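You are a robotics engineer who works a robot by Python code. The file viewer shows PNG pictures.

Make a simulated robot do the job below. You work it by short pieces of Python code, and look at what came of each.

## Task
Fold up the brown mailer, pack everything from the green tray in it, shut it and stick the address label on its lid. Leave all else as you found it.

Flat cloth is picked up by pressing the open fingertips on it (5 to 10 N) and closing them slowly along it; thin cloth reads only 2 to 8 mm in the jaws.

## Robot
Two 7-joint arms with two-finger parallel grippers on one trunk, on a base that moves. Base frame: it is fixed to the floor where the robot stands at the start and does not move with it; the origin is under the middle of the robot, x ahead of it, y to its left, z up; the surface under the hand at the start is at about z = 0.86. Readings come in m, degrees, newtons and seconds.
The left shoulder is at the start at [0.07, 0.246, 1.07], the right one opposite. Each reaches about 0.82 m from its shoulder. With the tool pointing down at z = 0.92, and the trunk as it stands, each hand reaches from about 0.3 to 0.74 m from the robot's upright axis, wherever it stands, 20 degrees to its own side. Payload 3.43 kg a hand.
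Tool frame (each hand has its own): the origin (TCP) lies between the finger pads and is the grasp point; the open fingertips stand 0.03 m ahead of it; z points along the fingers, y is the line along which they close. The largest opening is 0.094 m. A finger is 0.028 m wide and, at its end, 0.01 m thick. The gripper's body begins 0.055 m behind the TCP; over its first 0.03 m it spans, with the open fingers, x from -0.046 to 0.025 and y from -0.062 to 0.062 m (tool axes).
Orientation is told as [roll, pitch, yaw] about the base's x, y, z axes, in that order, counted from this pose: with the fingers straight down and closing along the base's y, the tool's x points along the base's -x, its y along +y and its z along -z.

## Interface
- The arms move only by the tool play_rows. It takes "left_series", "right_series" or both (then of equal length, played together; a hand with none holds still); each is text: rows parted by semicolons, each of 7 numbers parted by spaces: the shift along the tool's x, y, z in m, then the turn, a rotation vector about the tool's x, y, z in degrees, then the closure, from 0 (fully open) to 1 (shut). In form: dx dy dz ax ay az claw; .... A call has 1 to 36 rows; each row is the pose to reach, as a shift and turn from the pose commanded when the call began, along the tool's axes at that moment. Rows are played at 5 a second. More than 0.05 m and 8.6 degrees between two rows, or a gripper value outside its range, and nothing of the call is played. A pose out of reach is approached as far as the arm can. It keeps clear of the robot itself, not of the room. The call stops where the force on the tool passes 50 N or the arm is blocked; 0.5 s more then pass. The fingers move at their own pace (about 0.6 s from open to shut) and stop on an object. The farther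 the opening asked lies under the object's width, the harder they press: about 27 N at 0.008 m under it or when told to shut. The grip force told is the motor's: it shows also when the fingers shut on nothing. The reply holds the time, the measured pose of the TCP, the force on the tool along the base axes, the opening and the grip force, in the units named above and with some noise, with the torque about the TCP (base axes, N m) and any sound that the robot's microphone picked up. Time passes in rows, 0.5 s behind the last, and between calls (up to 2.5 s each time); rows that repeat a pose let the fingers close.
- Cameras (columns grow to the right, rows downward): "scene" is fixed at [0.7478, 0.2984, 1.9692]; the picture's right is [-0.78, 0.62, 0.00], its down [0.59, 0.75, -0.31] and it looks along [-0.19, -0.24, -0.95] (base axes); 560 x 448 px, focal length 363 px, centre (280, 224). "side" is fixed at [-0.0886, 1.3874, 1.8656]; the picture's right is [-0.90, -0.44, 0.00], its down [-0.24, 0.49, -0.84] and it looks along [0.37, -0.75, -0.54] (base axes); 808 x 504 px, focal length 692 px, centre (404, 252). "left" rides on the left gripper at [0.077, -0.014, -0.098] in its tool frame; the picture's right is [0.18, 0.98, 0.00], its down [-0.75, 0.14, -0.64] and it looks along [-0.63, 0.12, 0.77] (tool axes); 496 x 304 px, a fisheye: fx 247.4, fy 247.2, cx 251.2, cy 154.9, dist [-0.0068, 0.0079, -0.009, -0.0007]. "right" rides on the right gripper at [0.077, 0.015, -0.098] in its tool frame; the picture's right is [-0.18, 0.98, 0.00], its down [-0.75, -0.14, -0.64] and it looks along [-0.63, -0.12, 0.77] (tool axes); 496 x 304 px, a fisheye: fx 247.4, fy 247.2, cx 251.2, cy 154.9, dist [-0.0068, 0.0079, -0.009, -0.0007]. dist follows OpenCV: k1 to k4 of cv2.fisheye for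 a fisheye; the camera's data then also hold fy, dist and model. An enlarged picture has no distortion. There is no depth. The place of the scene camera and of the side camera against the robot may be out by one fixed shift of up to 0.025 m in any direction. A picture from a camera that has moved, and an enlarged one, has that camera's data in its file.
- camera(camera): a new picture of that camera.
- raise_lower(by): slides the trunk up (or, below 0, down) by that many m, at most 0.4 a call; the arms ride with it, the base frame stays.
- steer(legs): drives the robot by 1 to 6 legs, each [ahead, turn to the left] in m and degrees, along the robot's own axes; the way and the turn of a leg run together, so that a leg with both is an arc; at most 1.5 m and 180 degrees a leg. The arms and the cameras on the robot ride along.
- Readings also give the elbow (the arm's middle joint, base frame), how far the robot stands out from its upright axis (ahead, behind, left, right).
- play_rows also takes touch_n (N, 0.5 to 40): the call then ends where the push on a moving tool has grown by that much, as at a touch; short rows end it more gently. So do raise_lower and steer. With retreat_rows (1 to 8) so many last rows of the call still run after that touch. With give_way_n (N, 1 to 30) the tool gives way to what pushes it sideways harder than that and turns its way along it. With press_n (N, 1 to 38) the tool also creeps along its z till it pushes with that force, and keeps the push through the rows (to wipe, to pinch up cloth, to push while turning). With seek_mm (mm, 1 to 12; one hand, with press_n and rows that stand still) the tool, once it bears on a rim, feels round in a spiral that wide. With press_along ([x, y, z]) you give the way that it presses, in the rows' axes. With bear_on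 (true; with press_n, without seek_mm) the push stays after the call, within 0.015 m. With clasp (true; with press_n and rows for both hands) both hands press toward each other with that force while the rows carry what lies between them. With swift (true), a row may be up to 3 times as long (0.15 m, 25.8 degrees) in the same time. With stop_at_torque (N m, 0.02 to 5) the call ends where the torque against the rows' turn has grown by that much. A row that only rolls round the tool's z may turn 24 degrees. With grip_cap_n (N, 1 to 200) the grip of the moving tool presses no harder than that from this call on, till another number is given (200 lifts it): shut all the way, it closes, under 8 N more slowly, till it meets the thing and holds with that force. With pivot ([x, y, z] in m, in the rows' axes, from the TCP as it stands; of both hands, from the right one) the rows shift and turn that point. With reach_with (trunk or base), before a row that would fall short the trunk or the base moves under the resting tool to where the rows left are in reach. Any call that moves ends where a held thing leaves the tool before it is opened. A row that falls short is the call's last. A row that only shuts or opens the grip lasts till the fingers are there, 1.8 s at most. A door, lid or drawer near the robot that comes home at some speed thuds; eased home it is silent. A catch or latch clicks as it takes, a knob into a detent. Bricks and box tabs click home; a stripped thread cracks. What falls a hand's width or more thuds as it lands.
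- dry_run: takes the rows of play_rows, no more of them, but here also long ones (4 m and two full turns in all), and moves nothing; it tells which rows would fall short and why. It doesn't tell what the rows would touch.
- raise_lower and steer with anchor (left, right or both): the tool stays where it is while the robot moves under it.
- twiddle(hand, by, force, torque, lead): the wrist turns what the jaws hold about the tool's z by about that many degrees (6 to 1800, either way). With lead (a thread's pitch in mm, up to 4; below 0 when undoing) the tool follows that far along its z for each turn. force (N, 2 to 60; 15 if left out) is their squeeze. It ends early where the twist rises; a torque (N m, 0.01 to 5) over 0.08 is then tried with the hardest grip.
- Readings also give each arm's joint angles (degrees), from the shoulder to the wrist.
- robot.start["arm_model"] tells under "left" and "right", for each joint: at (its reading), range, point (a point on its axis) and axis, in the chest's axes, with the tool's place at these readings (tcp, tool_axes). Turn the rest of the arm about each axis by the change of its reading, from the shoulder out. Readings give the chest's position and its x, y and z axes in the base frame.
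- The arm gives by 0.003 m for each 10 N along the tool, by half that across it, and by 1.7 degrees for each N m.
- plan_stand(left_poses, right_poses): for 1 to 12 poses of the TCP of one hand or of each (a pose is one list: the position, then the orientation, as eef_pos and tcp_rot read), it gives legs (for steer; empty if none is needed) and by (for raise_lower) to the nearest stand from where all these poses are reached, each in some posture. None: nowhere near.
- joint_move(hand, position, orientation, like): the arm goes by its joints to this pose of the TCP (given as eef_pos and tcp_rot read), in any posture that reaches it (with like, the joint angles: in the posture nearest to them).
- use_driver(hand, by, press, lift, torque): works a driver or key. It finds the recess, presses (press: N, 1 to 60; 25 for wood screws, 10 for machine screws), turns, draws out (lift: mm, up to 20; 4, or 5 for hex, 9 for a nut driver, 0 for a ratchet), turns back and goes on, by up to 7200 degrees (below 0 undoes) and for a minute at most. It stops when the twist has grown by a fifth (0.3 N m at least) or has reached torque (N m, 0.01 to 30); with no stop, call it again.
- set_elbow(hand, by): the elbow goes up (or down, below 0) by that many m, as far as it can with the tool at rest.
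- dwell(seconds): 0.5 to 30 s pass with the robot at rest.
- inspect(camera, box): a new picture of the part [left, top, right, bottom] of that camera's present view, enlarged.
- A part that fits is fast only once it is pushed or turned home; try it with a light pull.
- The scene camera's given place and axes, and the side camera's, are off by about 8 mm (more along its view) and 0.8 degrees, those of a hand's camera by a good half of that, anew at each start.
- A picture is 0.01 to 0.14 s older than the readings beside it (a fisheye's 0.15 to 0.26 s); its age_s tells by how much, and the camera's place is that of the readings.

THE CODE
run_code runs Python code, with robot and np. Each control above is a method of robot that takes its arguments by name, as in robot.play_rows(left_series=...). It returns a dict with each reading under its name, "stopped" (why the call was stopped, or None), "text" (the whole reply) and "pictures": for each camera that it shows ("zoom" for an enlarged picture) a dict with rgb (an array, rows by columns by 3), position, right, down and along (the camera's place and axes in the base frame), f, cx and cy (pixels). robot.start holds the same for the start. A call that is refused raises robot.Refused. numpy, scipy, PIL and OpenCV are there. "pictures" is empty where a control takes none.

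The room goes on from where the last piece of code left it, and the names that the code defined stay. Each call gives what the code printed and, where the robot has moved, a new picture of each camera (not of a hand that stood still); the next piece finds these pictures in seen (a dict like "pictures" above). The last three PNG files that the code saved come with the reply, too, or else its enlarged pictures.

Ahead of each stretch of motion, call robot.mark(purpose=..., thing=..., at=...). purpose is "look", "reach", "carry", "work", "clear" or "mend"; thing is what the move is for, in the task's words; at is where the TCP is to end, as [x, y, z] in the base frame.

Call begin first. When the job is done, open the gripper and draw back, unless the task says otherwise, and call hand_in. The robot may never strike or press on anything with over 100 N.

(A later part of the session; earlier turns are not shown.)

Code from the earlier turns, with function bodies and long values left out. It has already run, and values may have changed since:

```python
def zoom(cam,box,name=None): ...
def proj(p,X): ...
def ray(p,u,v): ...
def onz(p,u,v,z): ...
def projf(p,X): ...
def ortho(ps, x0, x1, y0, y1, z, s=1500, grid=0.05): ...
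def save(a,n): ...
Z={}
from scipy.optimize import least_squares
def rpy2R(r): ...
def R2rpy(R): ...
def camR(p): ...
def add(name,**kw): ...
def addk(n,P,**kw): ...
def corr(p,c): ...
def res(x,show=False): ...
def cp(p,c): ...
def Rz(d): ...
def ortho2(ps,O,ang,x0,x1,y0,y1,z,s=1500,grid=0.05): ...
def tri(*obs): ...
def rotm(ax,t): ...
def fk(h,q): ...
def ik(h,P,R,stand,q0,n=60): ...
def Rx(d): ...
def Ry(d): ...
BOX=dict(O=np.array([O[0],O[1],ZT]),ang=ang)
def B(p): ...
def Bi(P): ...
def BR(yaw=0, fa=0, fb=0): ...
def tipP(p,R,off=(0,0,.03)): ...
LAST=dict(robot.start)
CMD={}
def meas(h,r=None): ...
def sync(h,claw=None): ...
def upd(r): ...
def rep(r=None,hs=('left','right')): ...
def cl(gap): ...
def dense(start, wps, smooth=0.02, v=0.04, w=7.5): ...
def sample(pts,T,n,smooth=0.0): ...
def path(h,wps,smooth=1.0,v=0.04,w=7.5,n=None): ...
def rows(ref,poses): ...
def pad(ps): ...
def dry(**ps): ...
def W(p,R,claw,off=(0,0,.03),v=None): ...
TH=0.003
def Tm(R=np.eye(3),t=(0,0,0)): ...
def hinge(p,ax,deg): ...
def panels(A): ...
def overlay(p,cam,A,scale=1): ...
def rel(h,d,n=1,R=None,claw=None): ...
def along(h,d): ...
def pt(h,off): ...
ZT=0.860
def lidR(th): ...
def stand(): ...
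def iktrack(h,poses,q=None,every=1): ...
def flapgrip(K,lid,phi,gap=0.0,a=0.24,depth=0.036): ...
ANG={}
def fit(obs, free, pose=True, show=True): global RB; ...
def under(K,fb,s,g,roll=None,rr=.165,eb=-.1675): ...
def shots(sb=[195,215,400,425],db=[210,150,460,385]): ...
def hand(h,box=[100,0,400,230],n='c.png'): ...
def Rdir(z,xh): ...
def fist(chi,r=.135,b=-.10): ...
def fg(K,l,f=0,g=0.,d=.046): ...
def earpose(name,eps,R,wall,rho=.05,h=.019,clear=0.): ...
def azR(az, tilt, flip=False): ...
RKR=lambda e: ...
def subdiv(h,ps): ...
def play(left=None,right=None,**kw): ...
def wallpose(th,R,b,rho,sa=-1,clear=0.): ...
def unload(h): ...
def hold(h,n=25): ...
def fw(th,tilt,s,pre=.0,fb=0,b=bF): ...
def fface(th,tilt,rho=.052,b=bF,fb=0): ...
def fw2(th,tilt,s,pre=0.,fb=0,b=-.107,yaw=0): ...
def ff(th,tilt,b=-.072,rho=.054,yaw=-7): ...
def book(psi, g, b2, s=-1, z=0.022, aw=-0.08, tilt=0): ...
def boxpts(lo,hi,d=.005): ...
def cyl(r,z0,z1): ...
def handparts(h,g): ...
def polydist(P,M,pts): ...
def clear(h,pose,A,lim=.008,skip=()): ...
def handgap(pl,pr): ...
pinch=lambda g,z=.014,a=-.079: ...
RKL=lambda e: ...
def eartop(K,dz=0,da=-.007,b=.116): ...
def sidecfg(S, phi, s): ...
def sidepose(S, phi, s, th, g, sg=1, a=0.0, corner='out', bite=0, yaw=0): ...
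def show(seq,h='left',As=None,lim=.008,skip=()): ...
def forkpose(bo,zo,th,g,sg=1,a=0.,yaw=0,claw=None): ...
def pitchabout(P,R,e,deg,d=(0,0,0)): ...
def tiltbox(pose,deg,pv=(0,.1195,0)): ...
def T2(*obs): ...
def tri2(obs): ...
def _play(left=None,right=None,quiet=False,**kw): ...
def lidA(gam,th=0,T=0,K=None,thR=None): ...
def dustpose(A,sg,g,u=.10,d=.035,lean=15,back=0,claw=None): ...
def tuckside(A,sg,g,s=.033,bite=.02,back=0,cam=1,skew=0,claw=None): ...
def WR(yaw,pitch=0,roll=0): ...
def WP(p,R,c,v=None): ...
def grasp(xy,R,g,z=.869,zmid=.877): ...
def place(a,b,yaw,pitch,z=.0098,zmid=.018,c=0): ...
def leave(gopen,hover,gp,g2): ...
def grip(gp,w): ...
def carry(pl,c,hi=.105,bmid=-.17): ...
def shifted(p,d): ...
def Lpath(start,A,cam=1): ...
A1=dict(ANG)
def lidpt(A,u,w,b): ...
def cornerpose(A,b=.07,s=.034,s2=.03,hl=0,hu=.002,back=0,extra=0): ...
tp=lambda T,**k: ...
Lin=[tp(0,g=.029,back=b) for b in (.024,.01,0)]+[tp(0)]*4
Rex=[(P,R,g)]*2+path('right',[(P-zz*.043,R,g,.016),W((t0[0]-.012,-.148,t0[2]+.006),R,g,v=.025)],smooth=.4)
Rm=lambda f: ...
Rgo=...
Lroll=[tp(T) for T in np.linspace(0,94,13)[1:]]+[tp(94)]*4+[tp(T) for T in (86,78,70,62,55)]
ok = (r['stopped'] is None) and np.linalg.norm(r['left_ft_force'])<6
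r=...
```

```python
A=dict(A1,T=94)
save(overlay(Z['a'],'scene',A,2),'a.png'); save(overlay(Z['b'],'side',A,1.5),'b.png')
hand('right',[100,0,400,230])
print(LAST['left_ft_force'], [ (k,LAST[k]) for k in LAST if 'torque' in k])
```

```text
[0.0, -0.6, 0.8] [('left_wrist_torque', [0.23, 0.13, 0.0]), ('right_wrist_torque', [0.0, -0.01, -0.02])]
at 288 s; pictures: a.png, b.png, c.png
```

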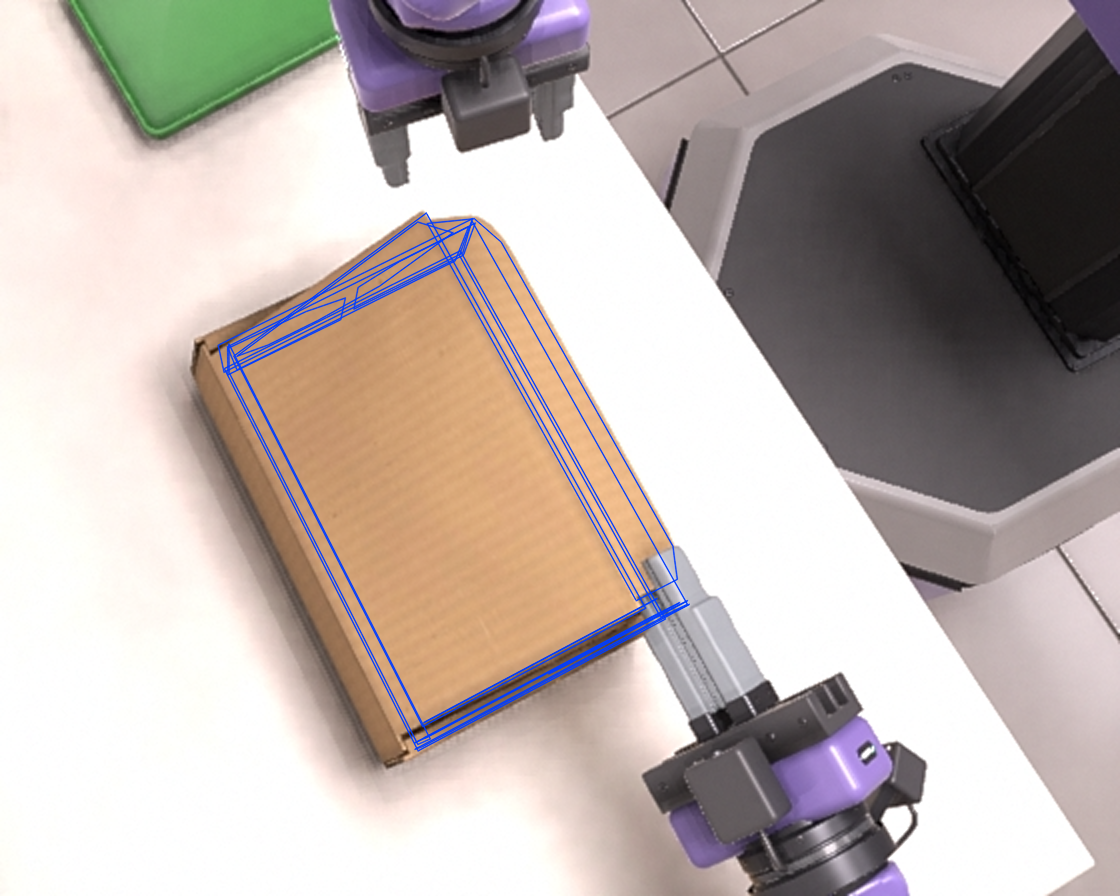

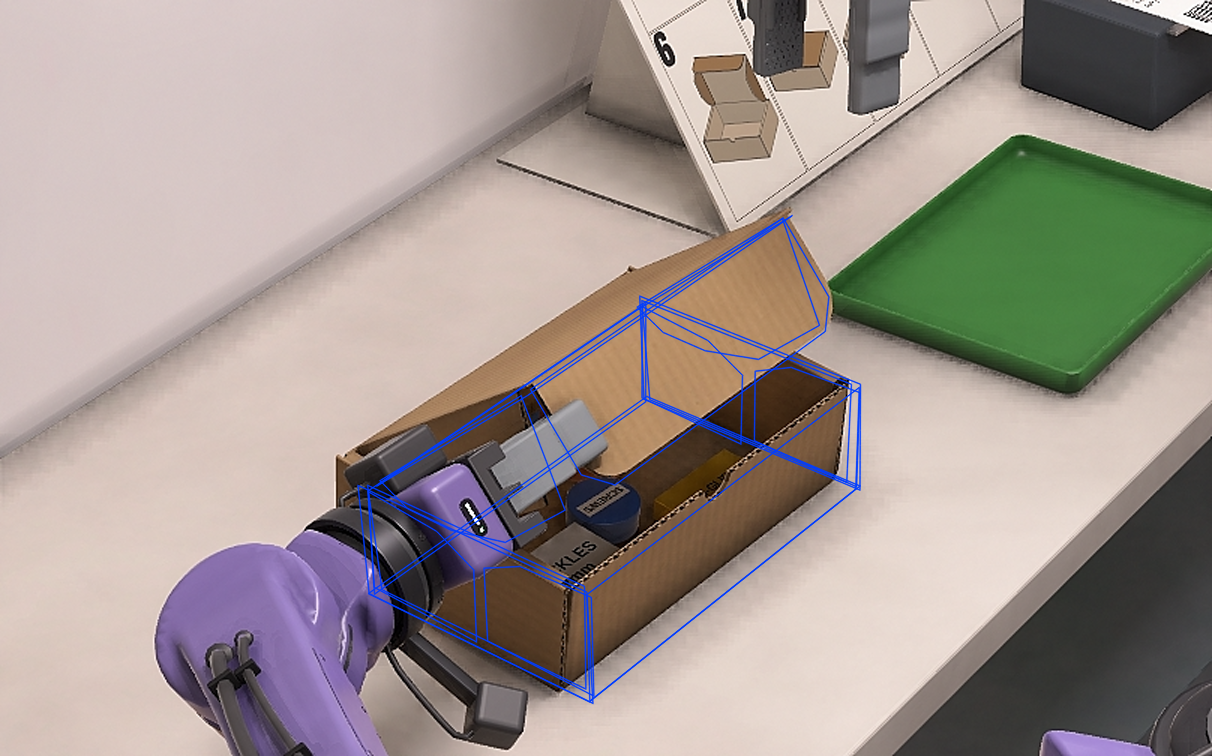

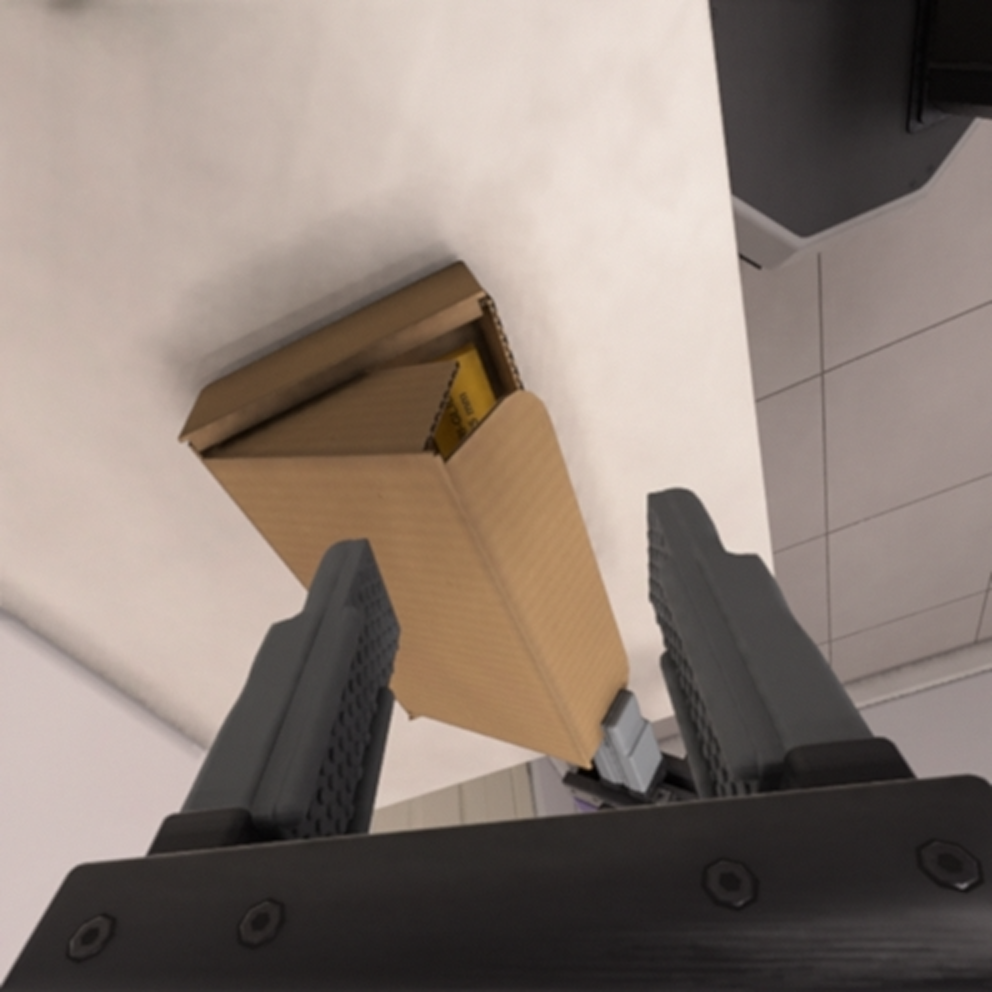

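```python
def fit6(obs,free,A0,tilt=True):
    O0=BOX['O'].copy();a0=BOX['ang']
    def pose(x):
        R=Rz(a0+x[2]*100)@Ry(-x[3]*100*tilt); e=O0+Rz(a0)@np.array([-.078,0,0])+[x[0],x[1],0]
        A=dict(A0);A.update({k:A0.get(k,0)+x[4+i]*100 for i,k in enumerate(free)})
        return R,e,A
    def f(x):
        R,e,A=pose(x);Pn=panels(A);r=[]
        for p,cam,s,L in obs:
            q=cp(p,cam)
            for n,a,b,u,v in L:
                X=e+R@((Pn[n][0]@[a,b,TH*.3,1])[:3]+[.078,0,0]);dist=np.linalg.norm(X-q['position'])
                r+=list((projf(q,X)-(np.array([u,v])+.5)/s)/q['f']*dist*1000)
        return np.r_[r,x*.3]
    s=least_squares(f,np.zeros(4+len(free)),loss='soft_l1',f_scale=1.5)
    R,e,A=pose(s.x); print('front edge',Bi(e),'dang',s.x[2]*100,'tilt',s.x[3]*100,{k:round(A[k],1) for k in free})
    print(np.linalg.norm(s.fun[:-len(s.x)].reshape(-1,2),axis=1).round(1)); return R,e,A
obs=[(Z['a'],'scene',2,[('lid',.146,-.108,211,355),('lid',.146,.108,402,738),('lid',.296,-.108,424,212),('lid',.296,.108,641,608),('K',.077,.115,387,764),('K',.077,-.115,193,366),('T',.357,-.085,506,243)]),
(Z['b'],'side',1.5,[('F',-.077,.116,559,689),('F',-.146,.116,568,588),('F',-.146,-.116,848,380),('F',-.077,-.116,837,478),('lid',.296,-.108,790,211),('lid',.296,.108,527,385),('SL',.078,.189,337,456),('SR',.078,-.189,631,267),('T',.357,-.085,829,319),('T',.357,.085,632,470)]),
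(Z['r'],'right',2,[('lid',.146,-.108,203,456),('lid',.296,-.108,441,456),('lid',.296,.108,588,768),('SR',-.078,-.118,462,261),('SR',-.078,-.189,486,294),('SR',.078,-.189,180,440),('SR',.078,-.118,204,389)])]
R6,e6,A6=fit6(obs,['lid','T'],dict(A1,T=85))
print(ANG)
```

```text
front edge [-0.0609 -0.0005  0.    ] dang -0.5209220435494017 tilt 5.3551075614697 {'lid': np.float64(45.9), 'T': np.float64(84.3)}
[1.4 2.5 1.1 0.1 4.  7.4 3.7 3.7 2.3 1.7 1.1 1.5 2.  1.6 0.1 2.5 4.8 1.7 2.5 0.1 0.8 2.  2.4 0.7]
{'K': np.float64(92.532190134936), 'lid': np.float64(45.45379975865712), 'dR': 90, 'dL': 90, 'eKL': 90, 'eKR': 90, 'T': 0, 'F': np.float64(88.27871809990846), 'eFR': 90, 'eFL': 90, 'SL': 90, 'PL': 90, 'IL': 90, 'SR': 90, 'PR': 90, 'IR': 90}
at 288 s; pictures: none, as the robot has not moved
```

```python
Oold=BOX['O'].copy(); angold=BOX['ang']
BOX['ang']=angold-0.3; RB=Rz(BOX['ang']); BOX['O']=e6+RB@np.array([.078,0,0]); BOX['O'][2]=ZT
print(BOX)
tq=lambda g,T,gap=0,**k:tuckside(lidA(g,90,T),1,gap,s=.032,bite=.016,**k)
p0=tq(42,94); d0=CMD['left'][0]-p0[0]; print('start offset',RB.T@d0)
n=8; Lun=[]
for i in range(1,n+1):
    f=i/n; T=94+(54-94)*f; g=42+(34-42)*max(0,(f-.25)/.75)
    p=tq(g,T); Lun.append((p[0]+d0*max(0,1-f*1.6),p[1],1))
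show(Lun,'left',skip=('T',),As=[lidA(42+(34-42)*max(0,(i/n-.25)/.75),90,94+(54-94)*i/n) for i in range(1,n+1)])
A2=lidA(34,90,52)
cpre=cornerpose(A2,b=.055,hl=.003,hu=.002,back=.02)
cmid=cornerpose(A2,b=.0,hl=.003,hu=.002,back=.06)
Rap=path('right',[cmid,cpre],v=.025)
print(len(Rap)); show(Rap,'right',As=[A2]*len(Rap),lim=.02)
print('gap',handgap(Lun[-1],Rap[-1]))
dry(left=Lun,right=Rap)
iktrack('right',Rap,every=3)
```

```text
{'O': array([0.624 , 0.2057, 0.86  ]), 'ang': np.float64(-11.04791808473589)}
start offset [-0.0177  0.0005  0.    ]
0 [-0.0735  0.0874  0.1474] z [-0. -1.  0.] g0.000 
1 [-0.0719  0.0873  0.1494] z [-0. -1.  0.] g0.000 
2 [-0.072   0.0872  0.1483] z [-0. -1.  0.] g0.000 
3 [-0.0719  0.0871  0.1473] z [-0. -1.  0.] g0.000 fin+/dL 7
4 [-0.0717  0.087   0.1463] z [-0. -1.  0.] g0.000 fin+/dL 6
5 [-0.0748  0.087   0.1453] z [-0. -1.  0.] g0.000 
6 [-0.0777  0.087   0.1443] z [-0. -1.  0.] g0.000 
7 [-0.0805  0.087   0.1434] z [-0. -1.  0.] g0.000 
8
0 [-0.0698 -0.0922  0.2414] z [-0.07  0.1  -0.99] g0.062 
1 [-0.0643 -0.0705  0.2325] z [-0.08  0.07 -0.99] g0.061 
2 [-0.0588 -0.0488  0.2237] z [-0.1   0.05 -0.99] g0.061 
3 [-0.0533 -0.0271  0.2148] z [-0.11  0.03 -0.99] g0.061 
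4 [-0.0491 -0.0058  0.205 ] z [-0.12  0.01 -0.99] g0.061 
5 [-0.048   0.0149  0.1928] z [-0.12  0.   -0.99] g0.061 
6 [-0.0495  0.035   0.1785] z [-0.13  0.   -0.99] g0.061 
7 [-0.0513  0.055   0.1641] z [-0.13  0.   -0.99] g0.061 tip-/lid 20
gap 0.022522192535435945
dry n 8 every row is in reach
0 [ 134   16   63   68   -1 -117    3] err 0.0001 elbow [-0.31 -0.33  0.4 ] wrist [-0.05 -0.11  0.46]
3 [ 127    1   64   50    2 -124    1] err 0.0002 elbow [-0.28 -0.25  0.38] wrist [-0.03 -0.03  0.43]
6 [ 119  -14   63   33    4 -128    0] err 0.0001 elbow [-0.28 -0.18  0.34] wrist [-0.02  0.03  0.4 ]
7 [ 117  -18   63   28    3 -128    0] err 0.0001 elbow [-0.28 -0.16  0.32] wrist [-0.02  0.05  0.38]
at 288 s; pictures: scene, side
```

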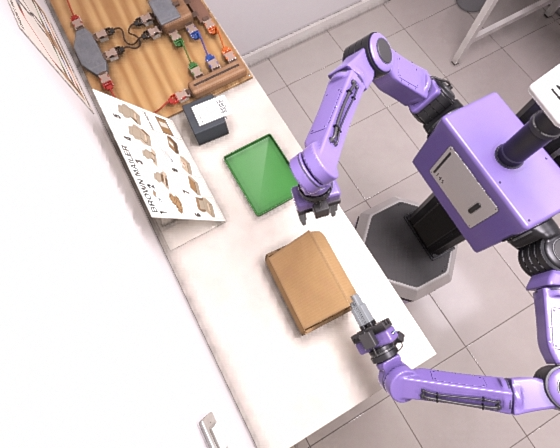

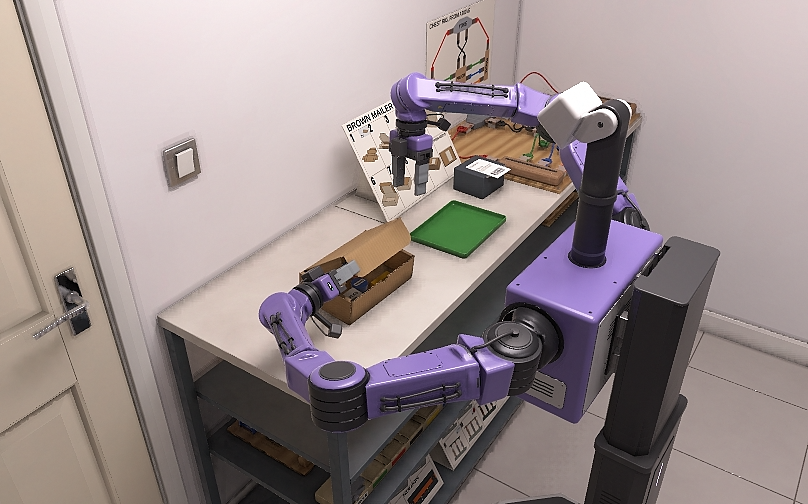

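```python
cpre=cornerpose(A2,b=.05,hl=.003,hu=.002,back=.016)
cmid=cornerpose(A2,b=-.01,hl=.003,hu=.002,back=.065)
Rap=path('right',[cmid,cpre+(.018,)],v=.025)
print(len(Rap))
robot.mark(purpose='work',thing='tuck flap and lid of the brown mailer',at=list(map(float,Lun[-1][0])))
r=play(left=Lun+[Lun[-1]]*(len(Rap)-len(Lun)),right=Rap)
print(LAST['left_wrist_torque'])
shots([250,190,420,360],[260,170,460,340]); hand('right',[100,0,400,230])
save(overlay(Z['a'],'scene',A2,2),'a.png'); save(overlay(Z['b'],'side',A2,1.5),'b.png');save(overlay(Z['r'],'right',A2,2),'c.png')
```

```text
10
t 291.0 stopped None
  left tcp [0.5681 0.3357 1.0048] tip(box) [-0.0798  0.0869  0.1448] F(box) [0.1 0.3 0.7] gap 0.0017 grip 27.5 q [100  61  66  96  32 -68 -19]
  right tcp [0.5887 0.266  1.0491] tip(box) [-0.0501  0.0525  0.1594] F(box) [ 0.3  0.2 -1.2] gap 0.0615 grip 0.1 q [ 116  -18   62   29    4 -127   -1]
  > left joints allow a turn about the tool's z of: [190.0, -210.0]
  > right joints allow a turn about the tool's z of: [90.0, -200.0]
  > stops so far: 1, the hardest at 51 N
[0.07, 0.04, 0.06]
at 291 s; pictures: scene, right, left, side, a.png, b.png, c.png
```

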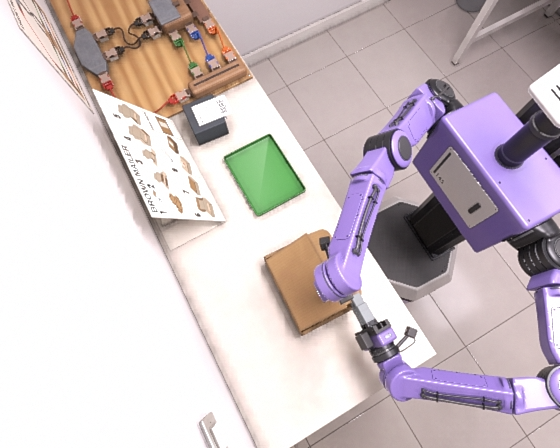

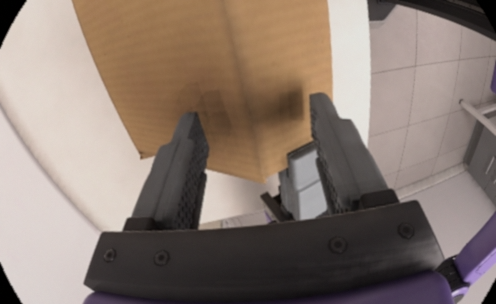

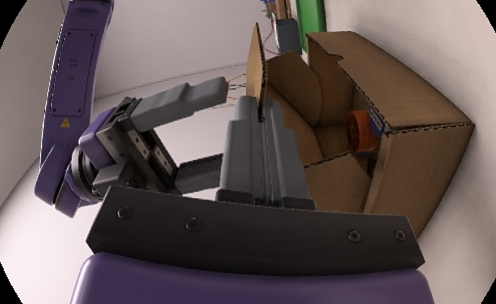

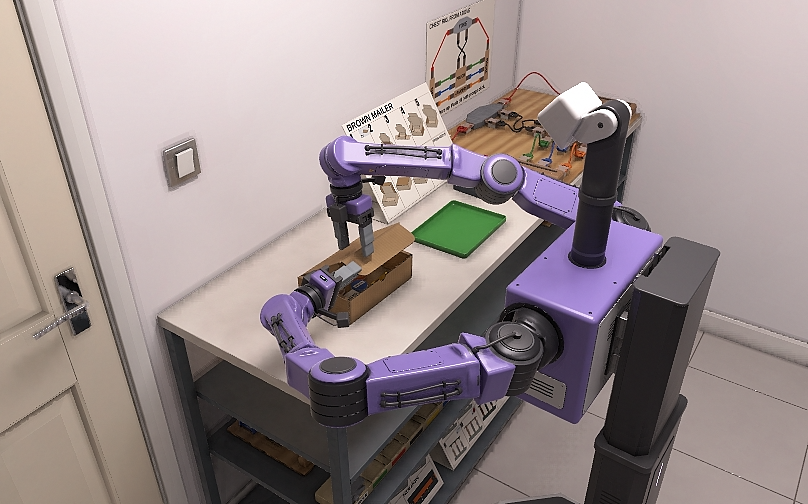

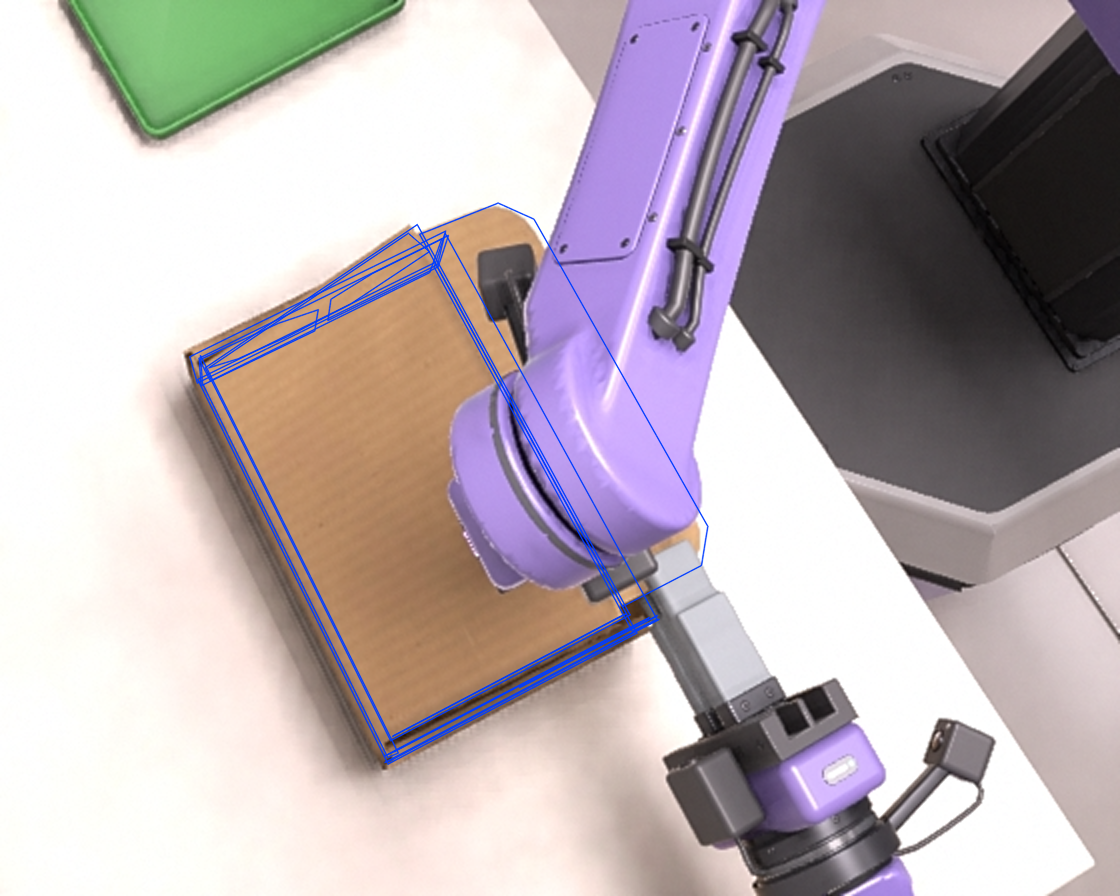

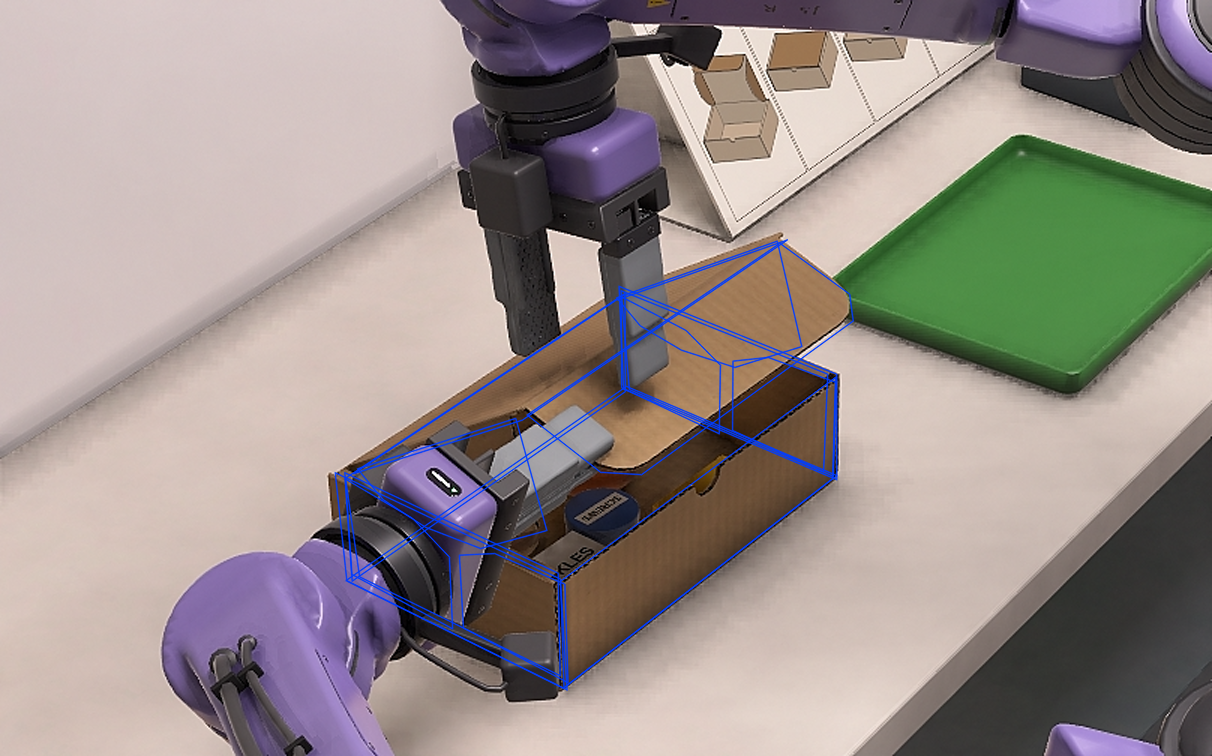

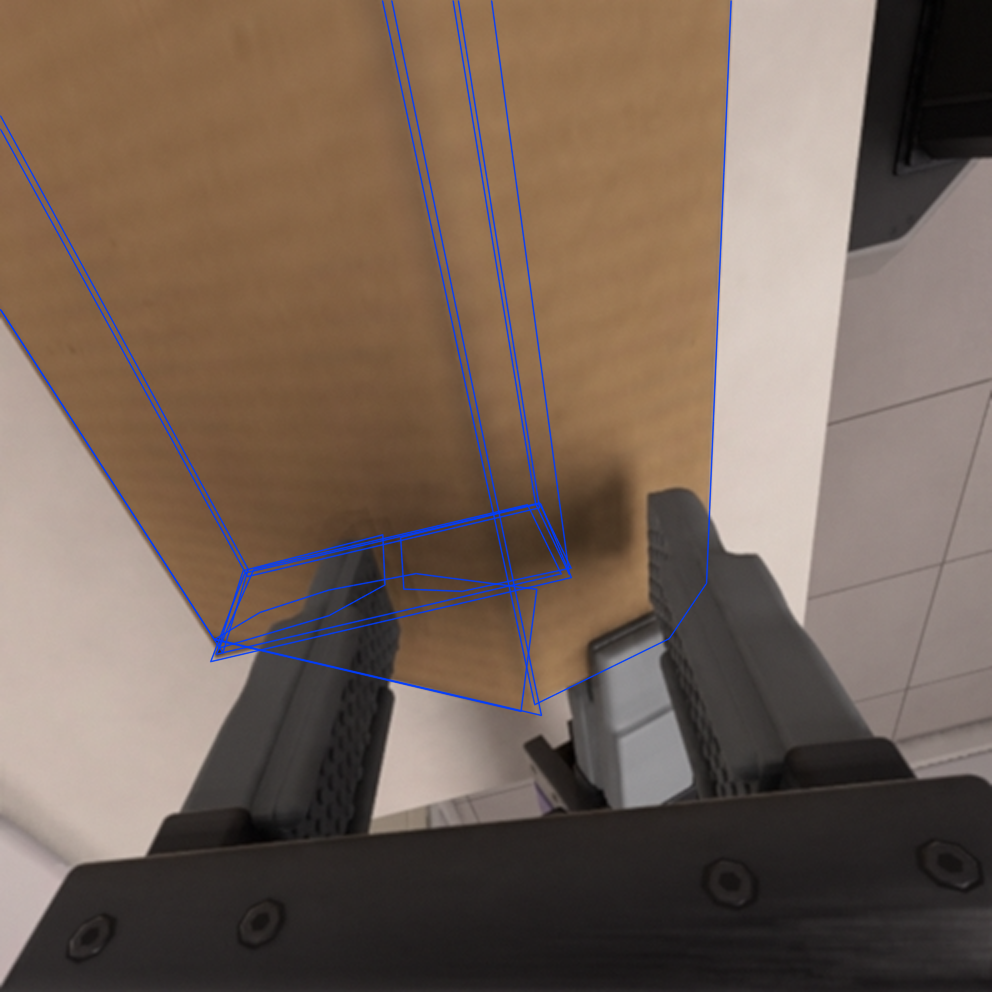

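```python
shots([260,220,385,345],[285,205,425,335]); hand('left',[200,0,496,260])
```

```text
at 291 s; pictures: a.png, b.png, c.png
```

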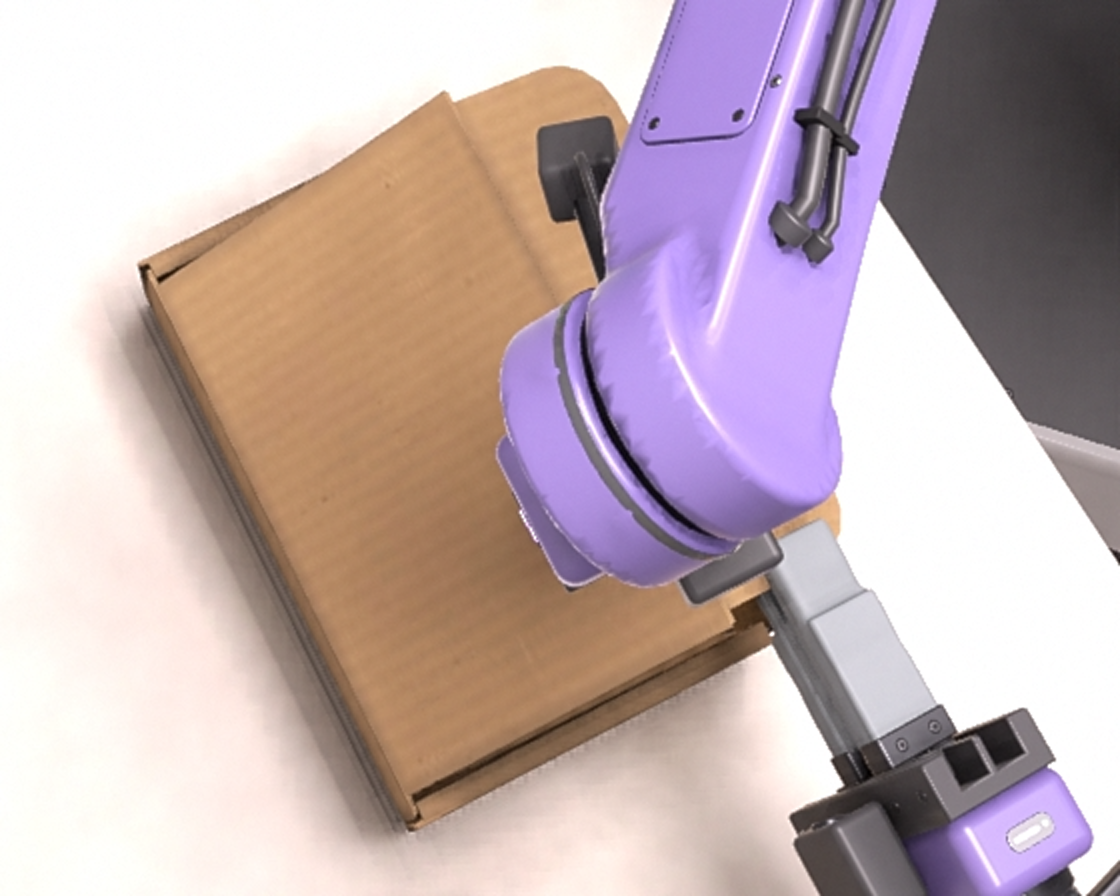

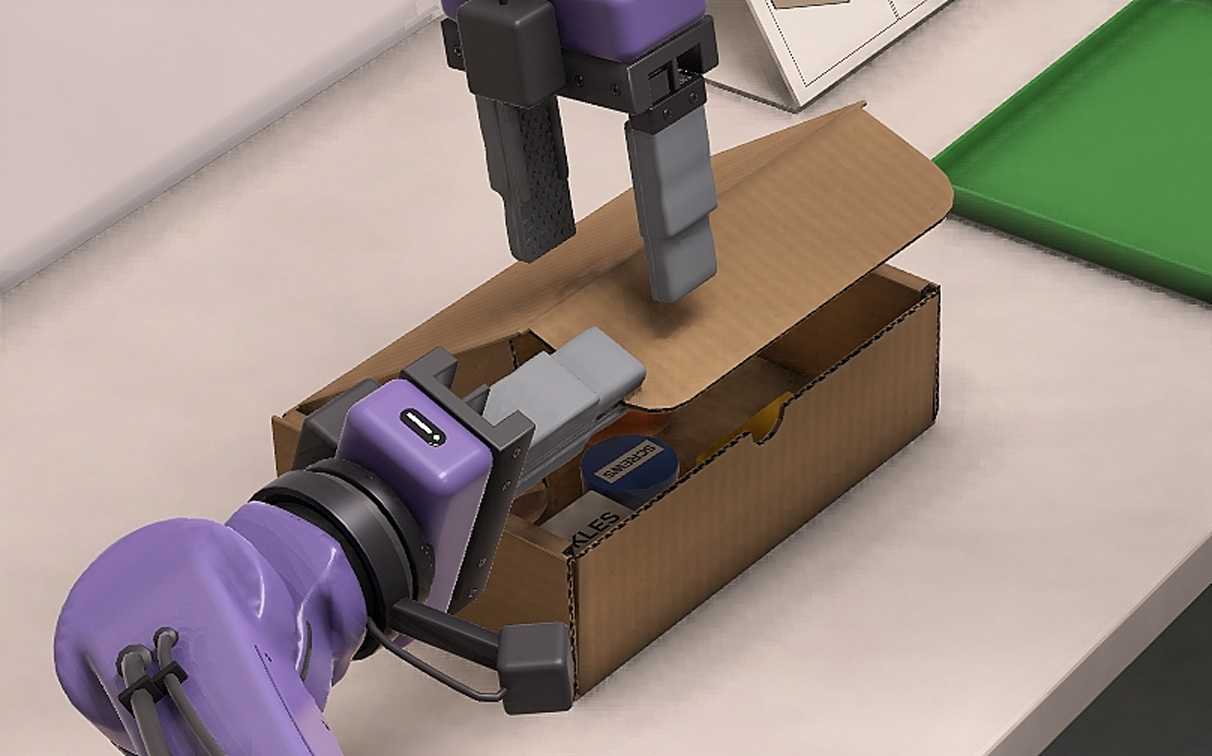

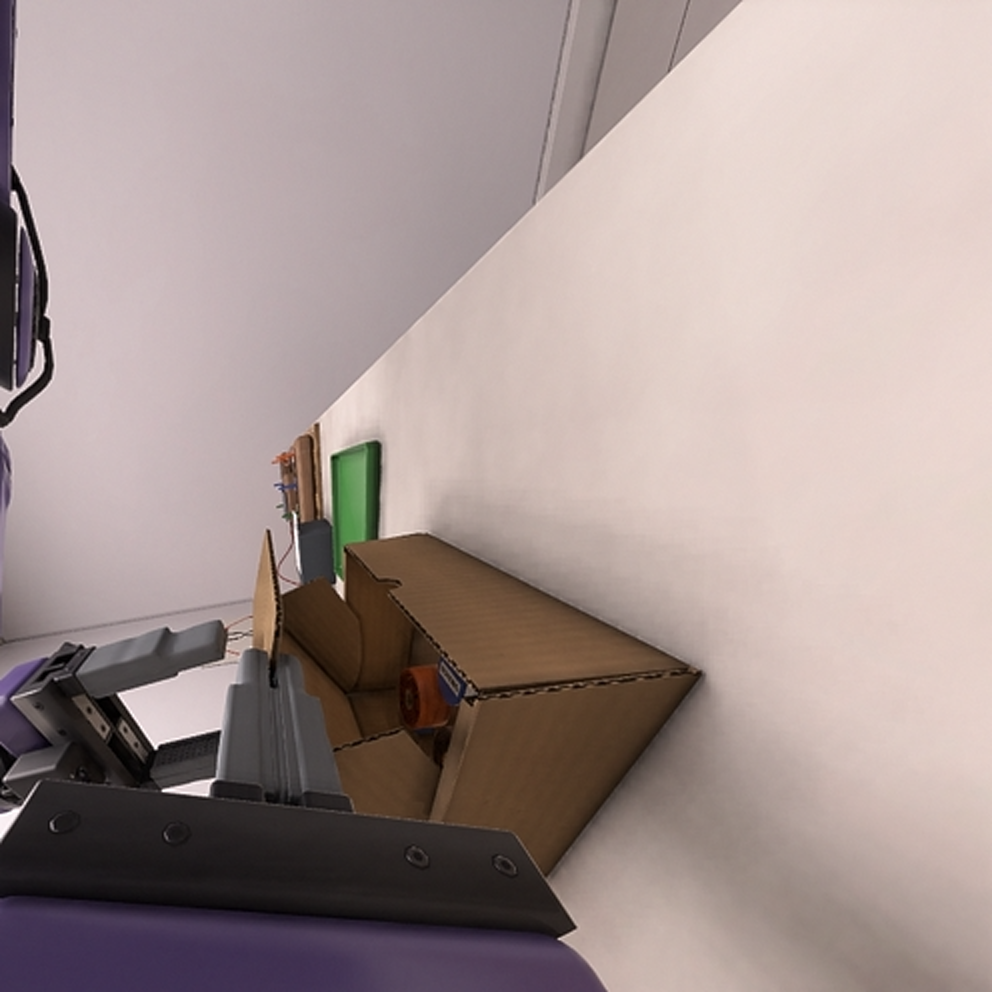

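```python
ANG.update(A2)
obs=[(Z['a'],'scene',2,[('lid',.146,-.108,160,284),('lid',.146,.108,413,795),('lid',.296,-.108,444,92),('lid',.296,.108,735,624),('SR',.078,-.189,139,264),('SL',.078,.189,409,828)]),
(Z['b'],'side',1.5,[('F',-.077,.116,574,699),('F',-.146,.116,574,558),('F',-.146,-.116,936,286),('F',-.077,-.116,934,422),('lid',.296,-.108,863,102),('lid',.296,.108,528,330),('SL',.078,.189,273,417),('T',.357,.085,672,407),('T',.357,-.085,951,207)]),
(Z['l'],'left',2,[('F',-.146,.116,478,692),('F',-.077,.116,694,669),('F',-.146,-.116,346,547),('F',-.077,-.116,424,533),('T',.359,-.088,268,529)])]
fit6(obs,['lid','T','F'],ANG)
fit(obs,['lid','T','F'])
print('gamma',180-ANG['K']-ANG['lid'])
save(overlay(Z['l'],'left',ANG,2),'c.png');save(overlay(Z['a'],'scene',ANG,2),'a.png'); save(overlay(Z['b'],'side',ANG,1.5),'b.png')
```

```text
front edge [-0.0764 -0.0013  0.    ] dang 0.07636178900813557 tilt -0.3074522938312607 {'lid': np.float64(53.0), 'T': np.float64(54.0), 'F': np.float64(88.5)}
[1.1 1.3 0.7 0.8 0.8 2.8 4.1 1.8 0.8 0.6 1.3 3.9 1.3 3.1 2.2 3.4 6.  0.3 5.1 0.3]
O [0.6255 0.2041 0.86  ] ang -11.04 {'K': np.float64(92.5), 'lid': np.float64(52.5), 'dR': 90, 'dL': 90, 'eKL': 90, 'eKR': 90, 'T': np.float64(54.1), 'F': np.float64(87.8), 'eFR': 90, 'eFL': 90, 'SL': 90, 'PL': 90, 'IL': 90, 'SR': 90, 'PR': 90, 'IR': 90}
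res mm [0.  1.5 1.2 0.9 1.1 3.4 3.6 1.8 0.8 1.5 1.8 3.5 2.9 2.9 2.4 3.5 5.5 0.3 5.1 0.3]
gamma 34.931439057717824
at 291 s; pictures: c.png, a.png, b.png
```

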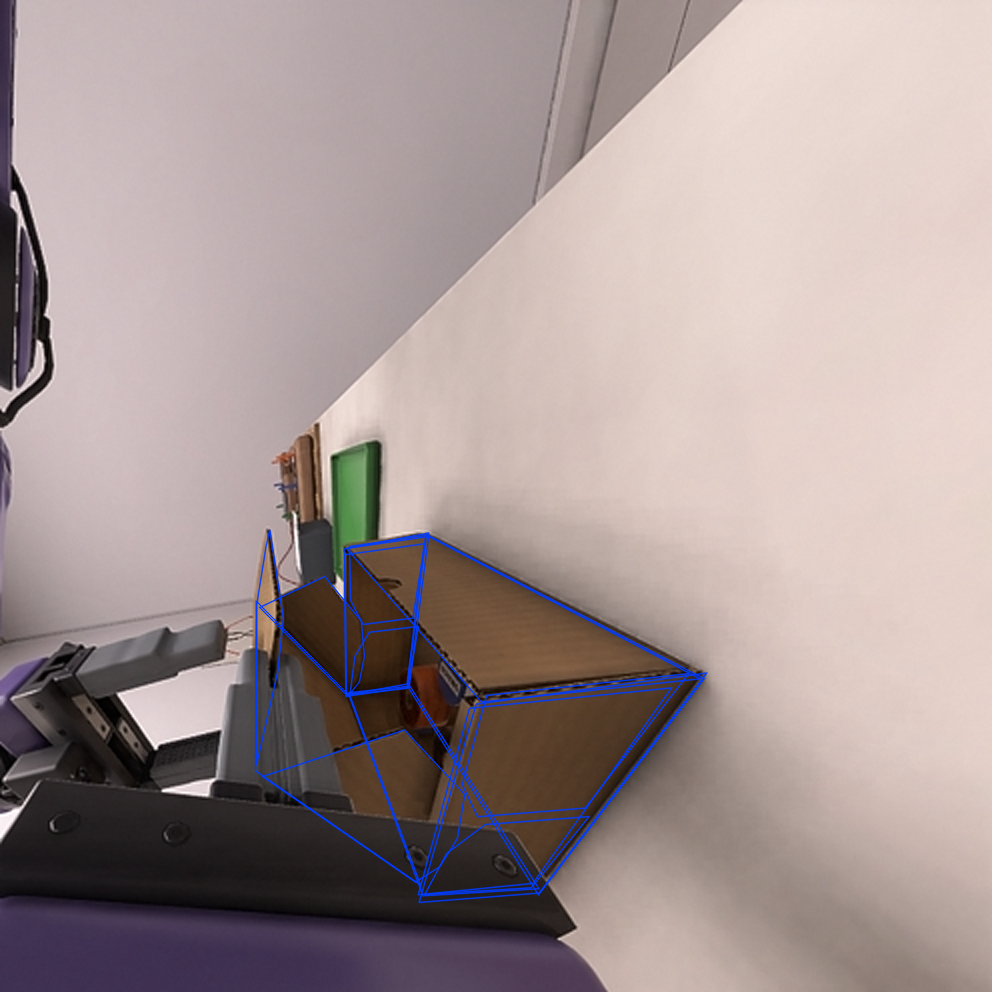

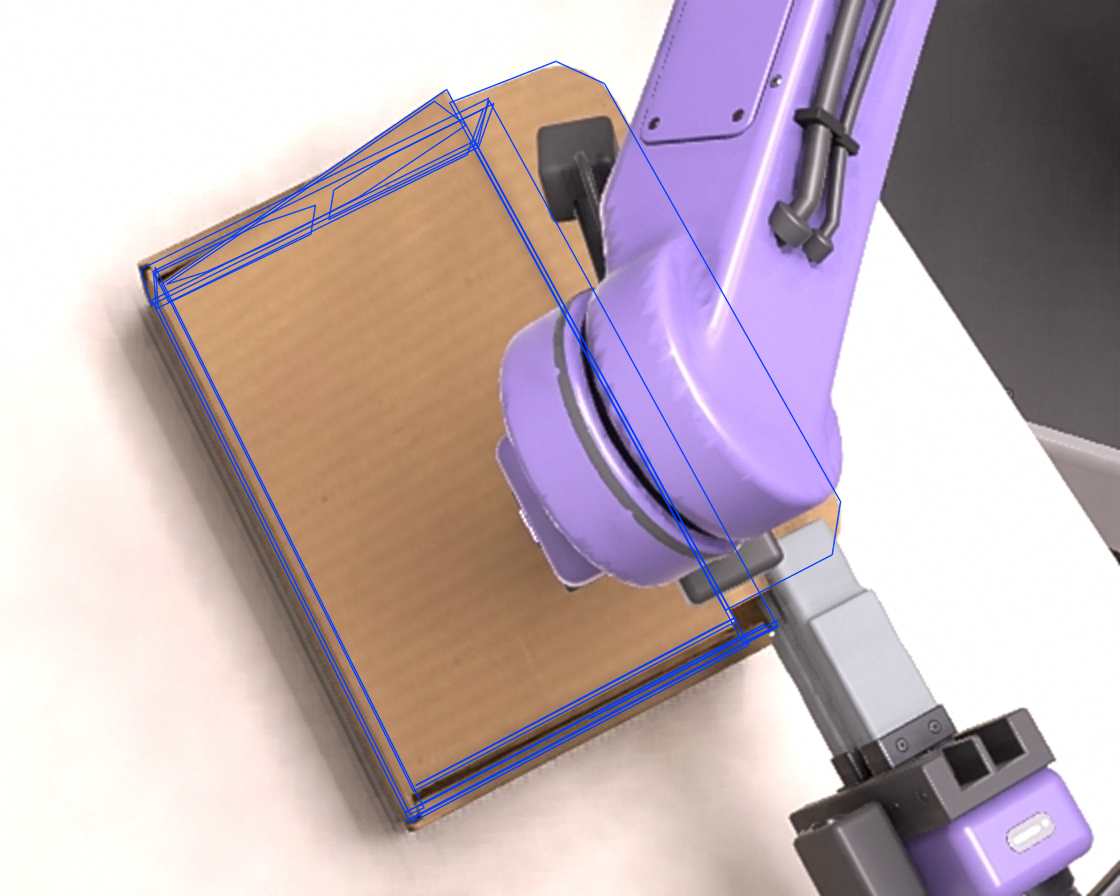

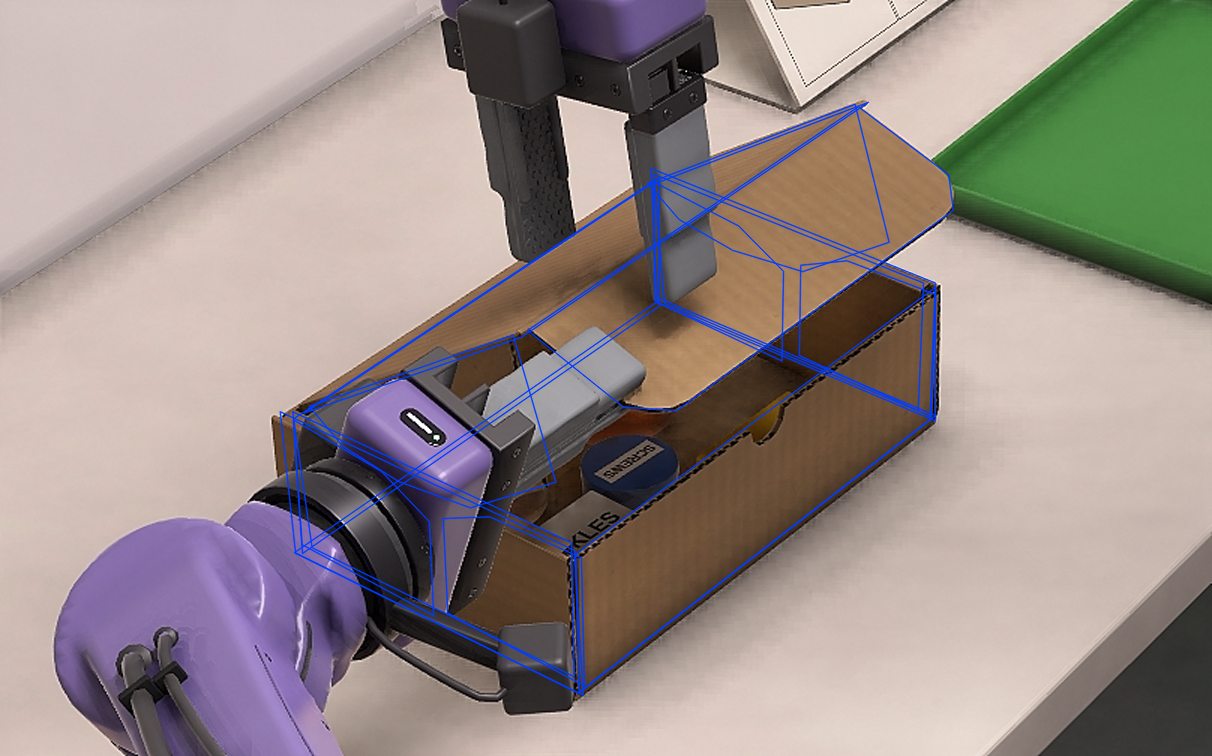

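```python
A3=dict(ANG)
Pn=panels(A3); print('K outer at .05',(Pn['K'][0]@[.077+.05,0,0,1])[:3],'K top',(Pn['K'][0]@[.146,0,0,1])[:3],'F top in',(Pn['F'][0]@[-.146,0,TH,1])[:3],'F top out',(Pn['F'][0]@[-.146,0,0,1])[:3],TH)
c0=cornerpose(A3,b=.05,hl=.003,hu=.0005)
Rdn=path('right',[c0],v=.007); print(len(Rdn))
P,R,_=CMD['left']; co=cl(.022)
Rs=BR(0,-2,-60)
Lgo=[CMD['left']]*2+[(P,R,co)]*2
sv=CMD['left']; CMD['left']=(P,R,co)
Lgo+=path('left',[(P+RB@[0,.055,0],R,co,.018),W((.02,.16,.13),BR(0,-2,-72),1),W((.10,.135,.09),Rs,1),W((.102,.075,.057),Rs,1,v=.025),W((.094,.06,.05),Rs,1,v=.01)],v=.035)
CMD['left']=sv
show(Lgo,'left',As=[A3]*len(Lgo))
print([round(handgap(p,c0),3) for p in Lgo])
dry(left=Lgo,right=Rdn); iktrack('left',Lgo,every=3)
```

```text
K outer at .05 [0.0763 0.     0.0515] K top [0.0755 0.     0.0705] F top in [-0.0782  0.      0.0705] F top out [-0.0812  0.      0.0704] 0.003
3
0 [-0.0822  0.0883  0.1434] z [-0. -1. -0.] g0.000 tip+/T 0, tip-/T 0
1 [-0.0822  0.0883  0.1434] z [-0. -1. -0.] g0.000 tip+/T 0, tip-/T 0
2 [-0.0822  0.0883  0.1434] z [-0. -1. -0.] g0.022 tip-/T 8
3 [-0.0822  0.0883  0.1434] z [-0. -1. -0.] g0.022 tip-/T 8
4 [-0.0822  0.1051  0.1434] z [-0. -1. -0.] g0.022 
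5 [-0.0822  0.122   0.1434] z [-0. -1. -0.] g0.022 
6 [-0.0773  0.1363  0.1427] z [ 0.   -1.   -0.01] g0.022 
7 [-0.0622  0.1455  0.1408] z [ 0.01 -1.   -0.06] g0.018 
8 [-0.038   0.1501  0.1376] z [ 0.01 -0.99 -0.13] g0.013 
9 [-0.0127  0.1543  0.1343] z [ 0.01 -0.98 -0.21] g0.007 
10 [0.0129 0.1563 0.1291] z [-0.   -0.96 -0.29] g0.002 
11 [0.04   0.1529 0.1194] z [-0.01 -0.93 -0.36] g0.000 
12 [0.0684 0.1447 0.1057] z [-0.01 -0.9  -0.43] g0.000 
13 [0.0897 0.1329 0.0923] z [-0.02 -0.88 -0.48] g0.000 
14 [0.0999 0.1164 0.08  ] z [-0.02 -0.87 -0.5 ] g0.000 tip+/SL 8
15 [0.1013 0.0962 0.0687] z [-0.02 -0.87 -0.5 ] g0.000 
16 [0.1006 0.0794 0.0596] z [-0.02 -0.87 -0.5 ] g0.000 
17 [0.098  0.0677 0.0536] z [-0.02 -0.87 -0.5 ] g0.000 tip+/K 7, tip-/K 8, fin+/K 8, fin+/SL 6
18 [0.094 0.06  0.05 ] z [-0.02 -0.87 -0.5 ] g0.000 tip+/K 3, tip-/K 4, tip-/lid 6, fin+/K 4, fin+/lid 6, fin+/eKL 6, fin+/SL 3, fin+/IL 7, fin-/K 5, fin-/lid 6
[np.float64(0.024), np.float64(0.024), np.float64(0.024), np.float64(0.024), np.float64(0.041), np.float64(0.058), np.float64(0.072), np.float64(0.081), np.float64(0.084), np.float64(0.087), np.float64(0.09), np.float64(0.095), np.float64(0.105), np.float64(0.116), np.float64(0.113), np.float64(0.105), np.float64(0.101), np.float64(0.092), np.float64(0.084)]
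dry n 19 left hand would fall short: row 14, 15, 16, 17, 18, 19 (row 14: the arm is stretched; short by 0.007 m and 1.0 degrees; the last pose is in reach with the trunk moved by -0.05 m; with reach_with the robot looks for a place from which the rows are in reach)
0 [100  61  66  96  32 -68 -19] err 0.0000 elbow [-0.37  0.46  0.23] wrist [-0.08  0.31  0.14]
3 [100  61  66  96  32 -68 -19] err 0.0000 elbow [-0.37  0.46  0.23] wrist [-0.08  0.31  0.14]
6 [101  64  65  92  32 -77 -14] err 0.0000 elbow [-0.38  0.47  0.23] wrist [-0.08  0.36  0.15]
9 [105  52  61  73  30 -85   9] err 0.0002 elbow [-0.34  0.43  0.25] wrist [-0.01  0.37  0.18]
12 [  98   27   60   34   33 -103   27] err 0.0001 elbow [-0.26  0.33  0.23] wrist [0.07 0.34 0.2 ]
13 [  91   14   62   11   36 -114   33] err 0.0049 elbow [-0.24  0.27  0.21] wrist [0.09 0.33 0.2 ]
14 [  91   12   61   11   34 -110   32] err 0.0109 elbow [-0.24  0.26  0.2 ] wrist [0.09 0.31 0.19]
15 [  90   10   60   11   33 -107   30] err 0.0103 elbow [-0.24  0.25  0.2 ] wrist [0.09 0.29 0.18]
16 [  89    9   60   11   33 -105   29] err 0.0090 elbow [-0.24  0.24  0.19] wrist [0.09 0.27 0.17]
17 [  88    8   60   11   32 -104   29] err 0.0067 elbow [-0.24  0.24  0.19] wrist [0.09 0.26 0.16]
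18 [  88    7   60   11   32 -103   28] err 0.0033 elbow [-0.24  0.23  0.19] wrist [0.09 0.25 0.16]
at 291 s; pictures: scene, side
```

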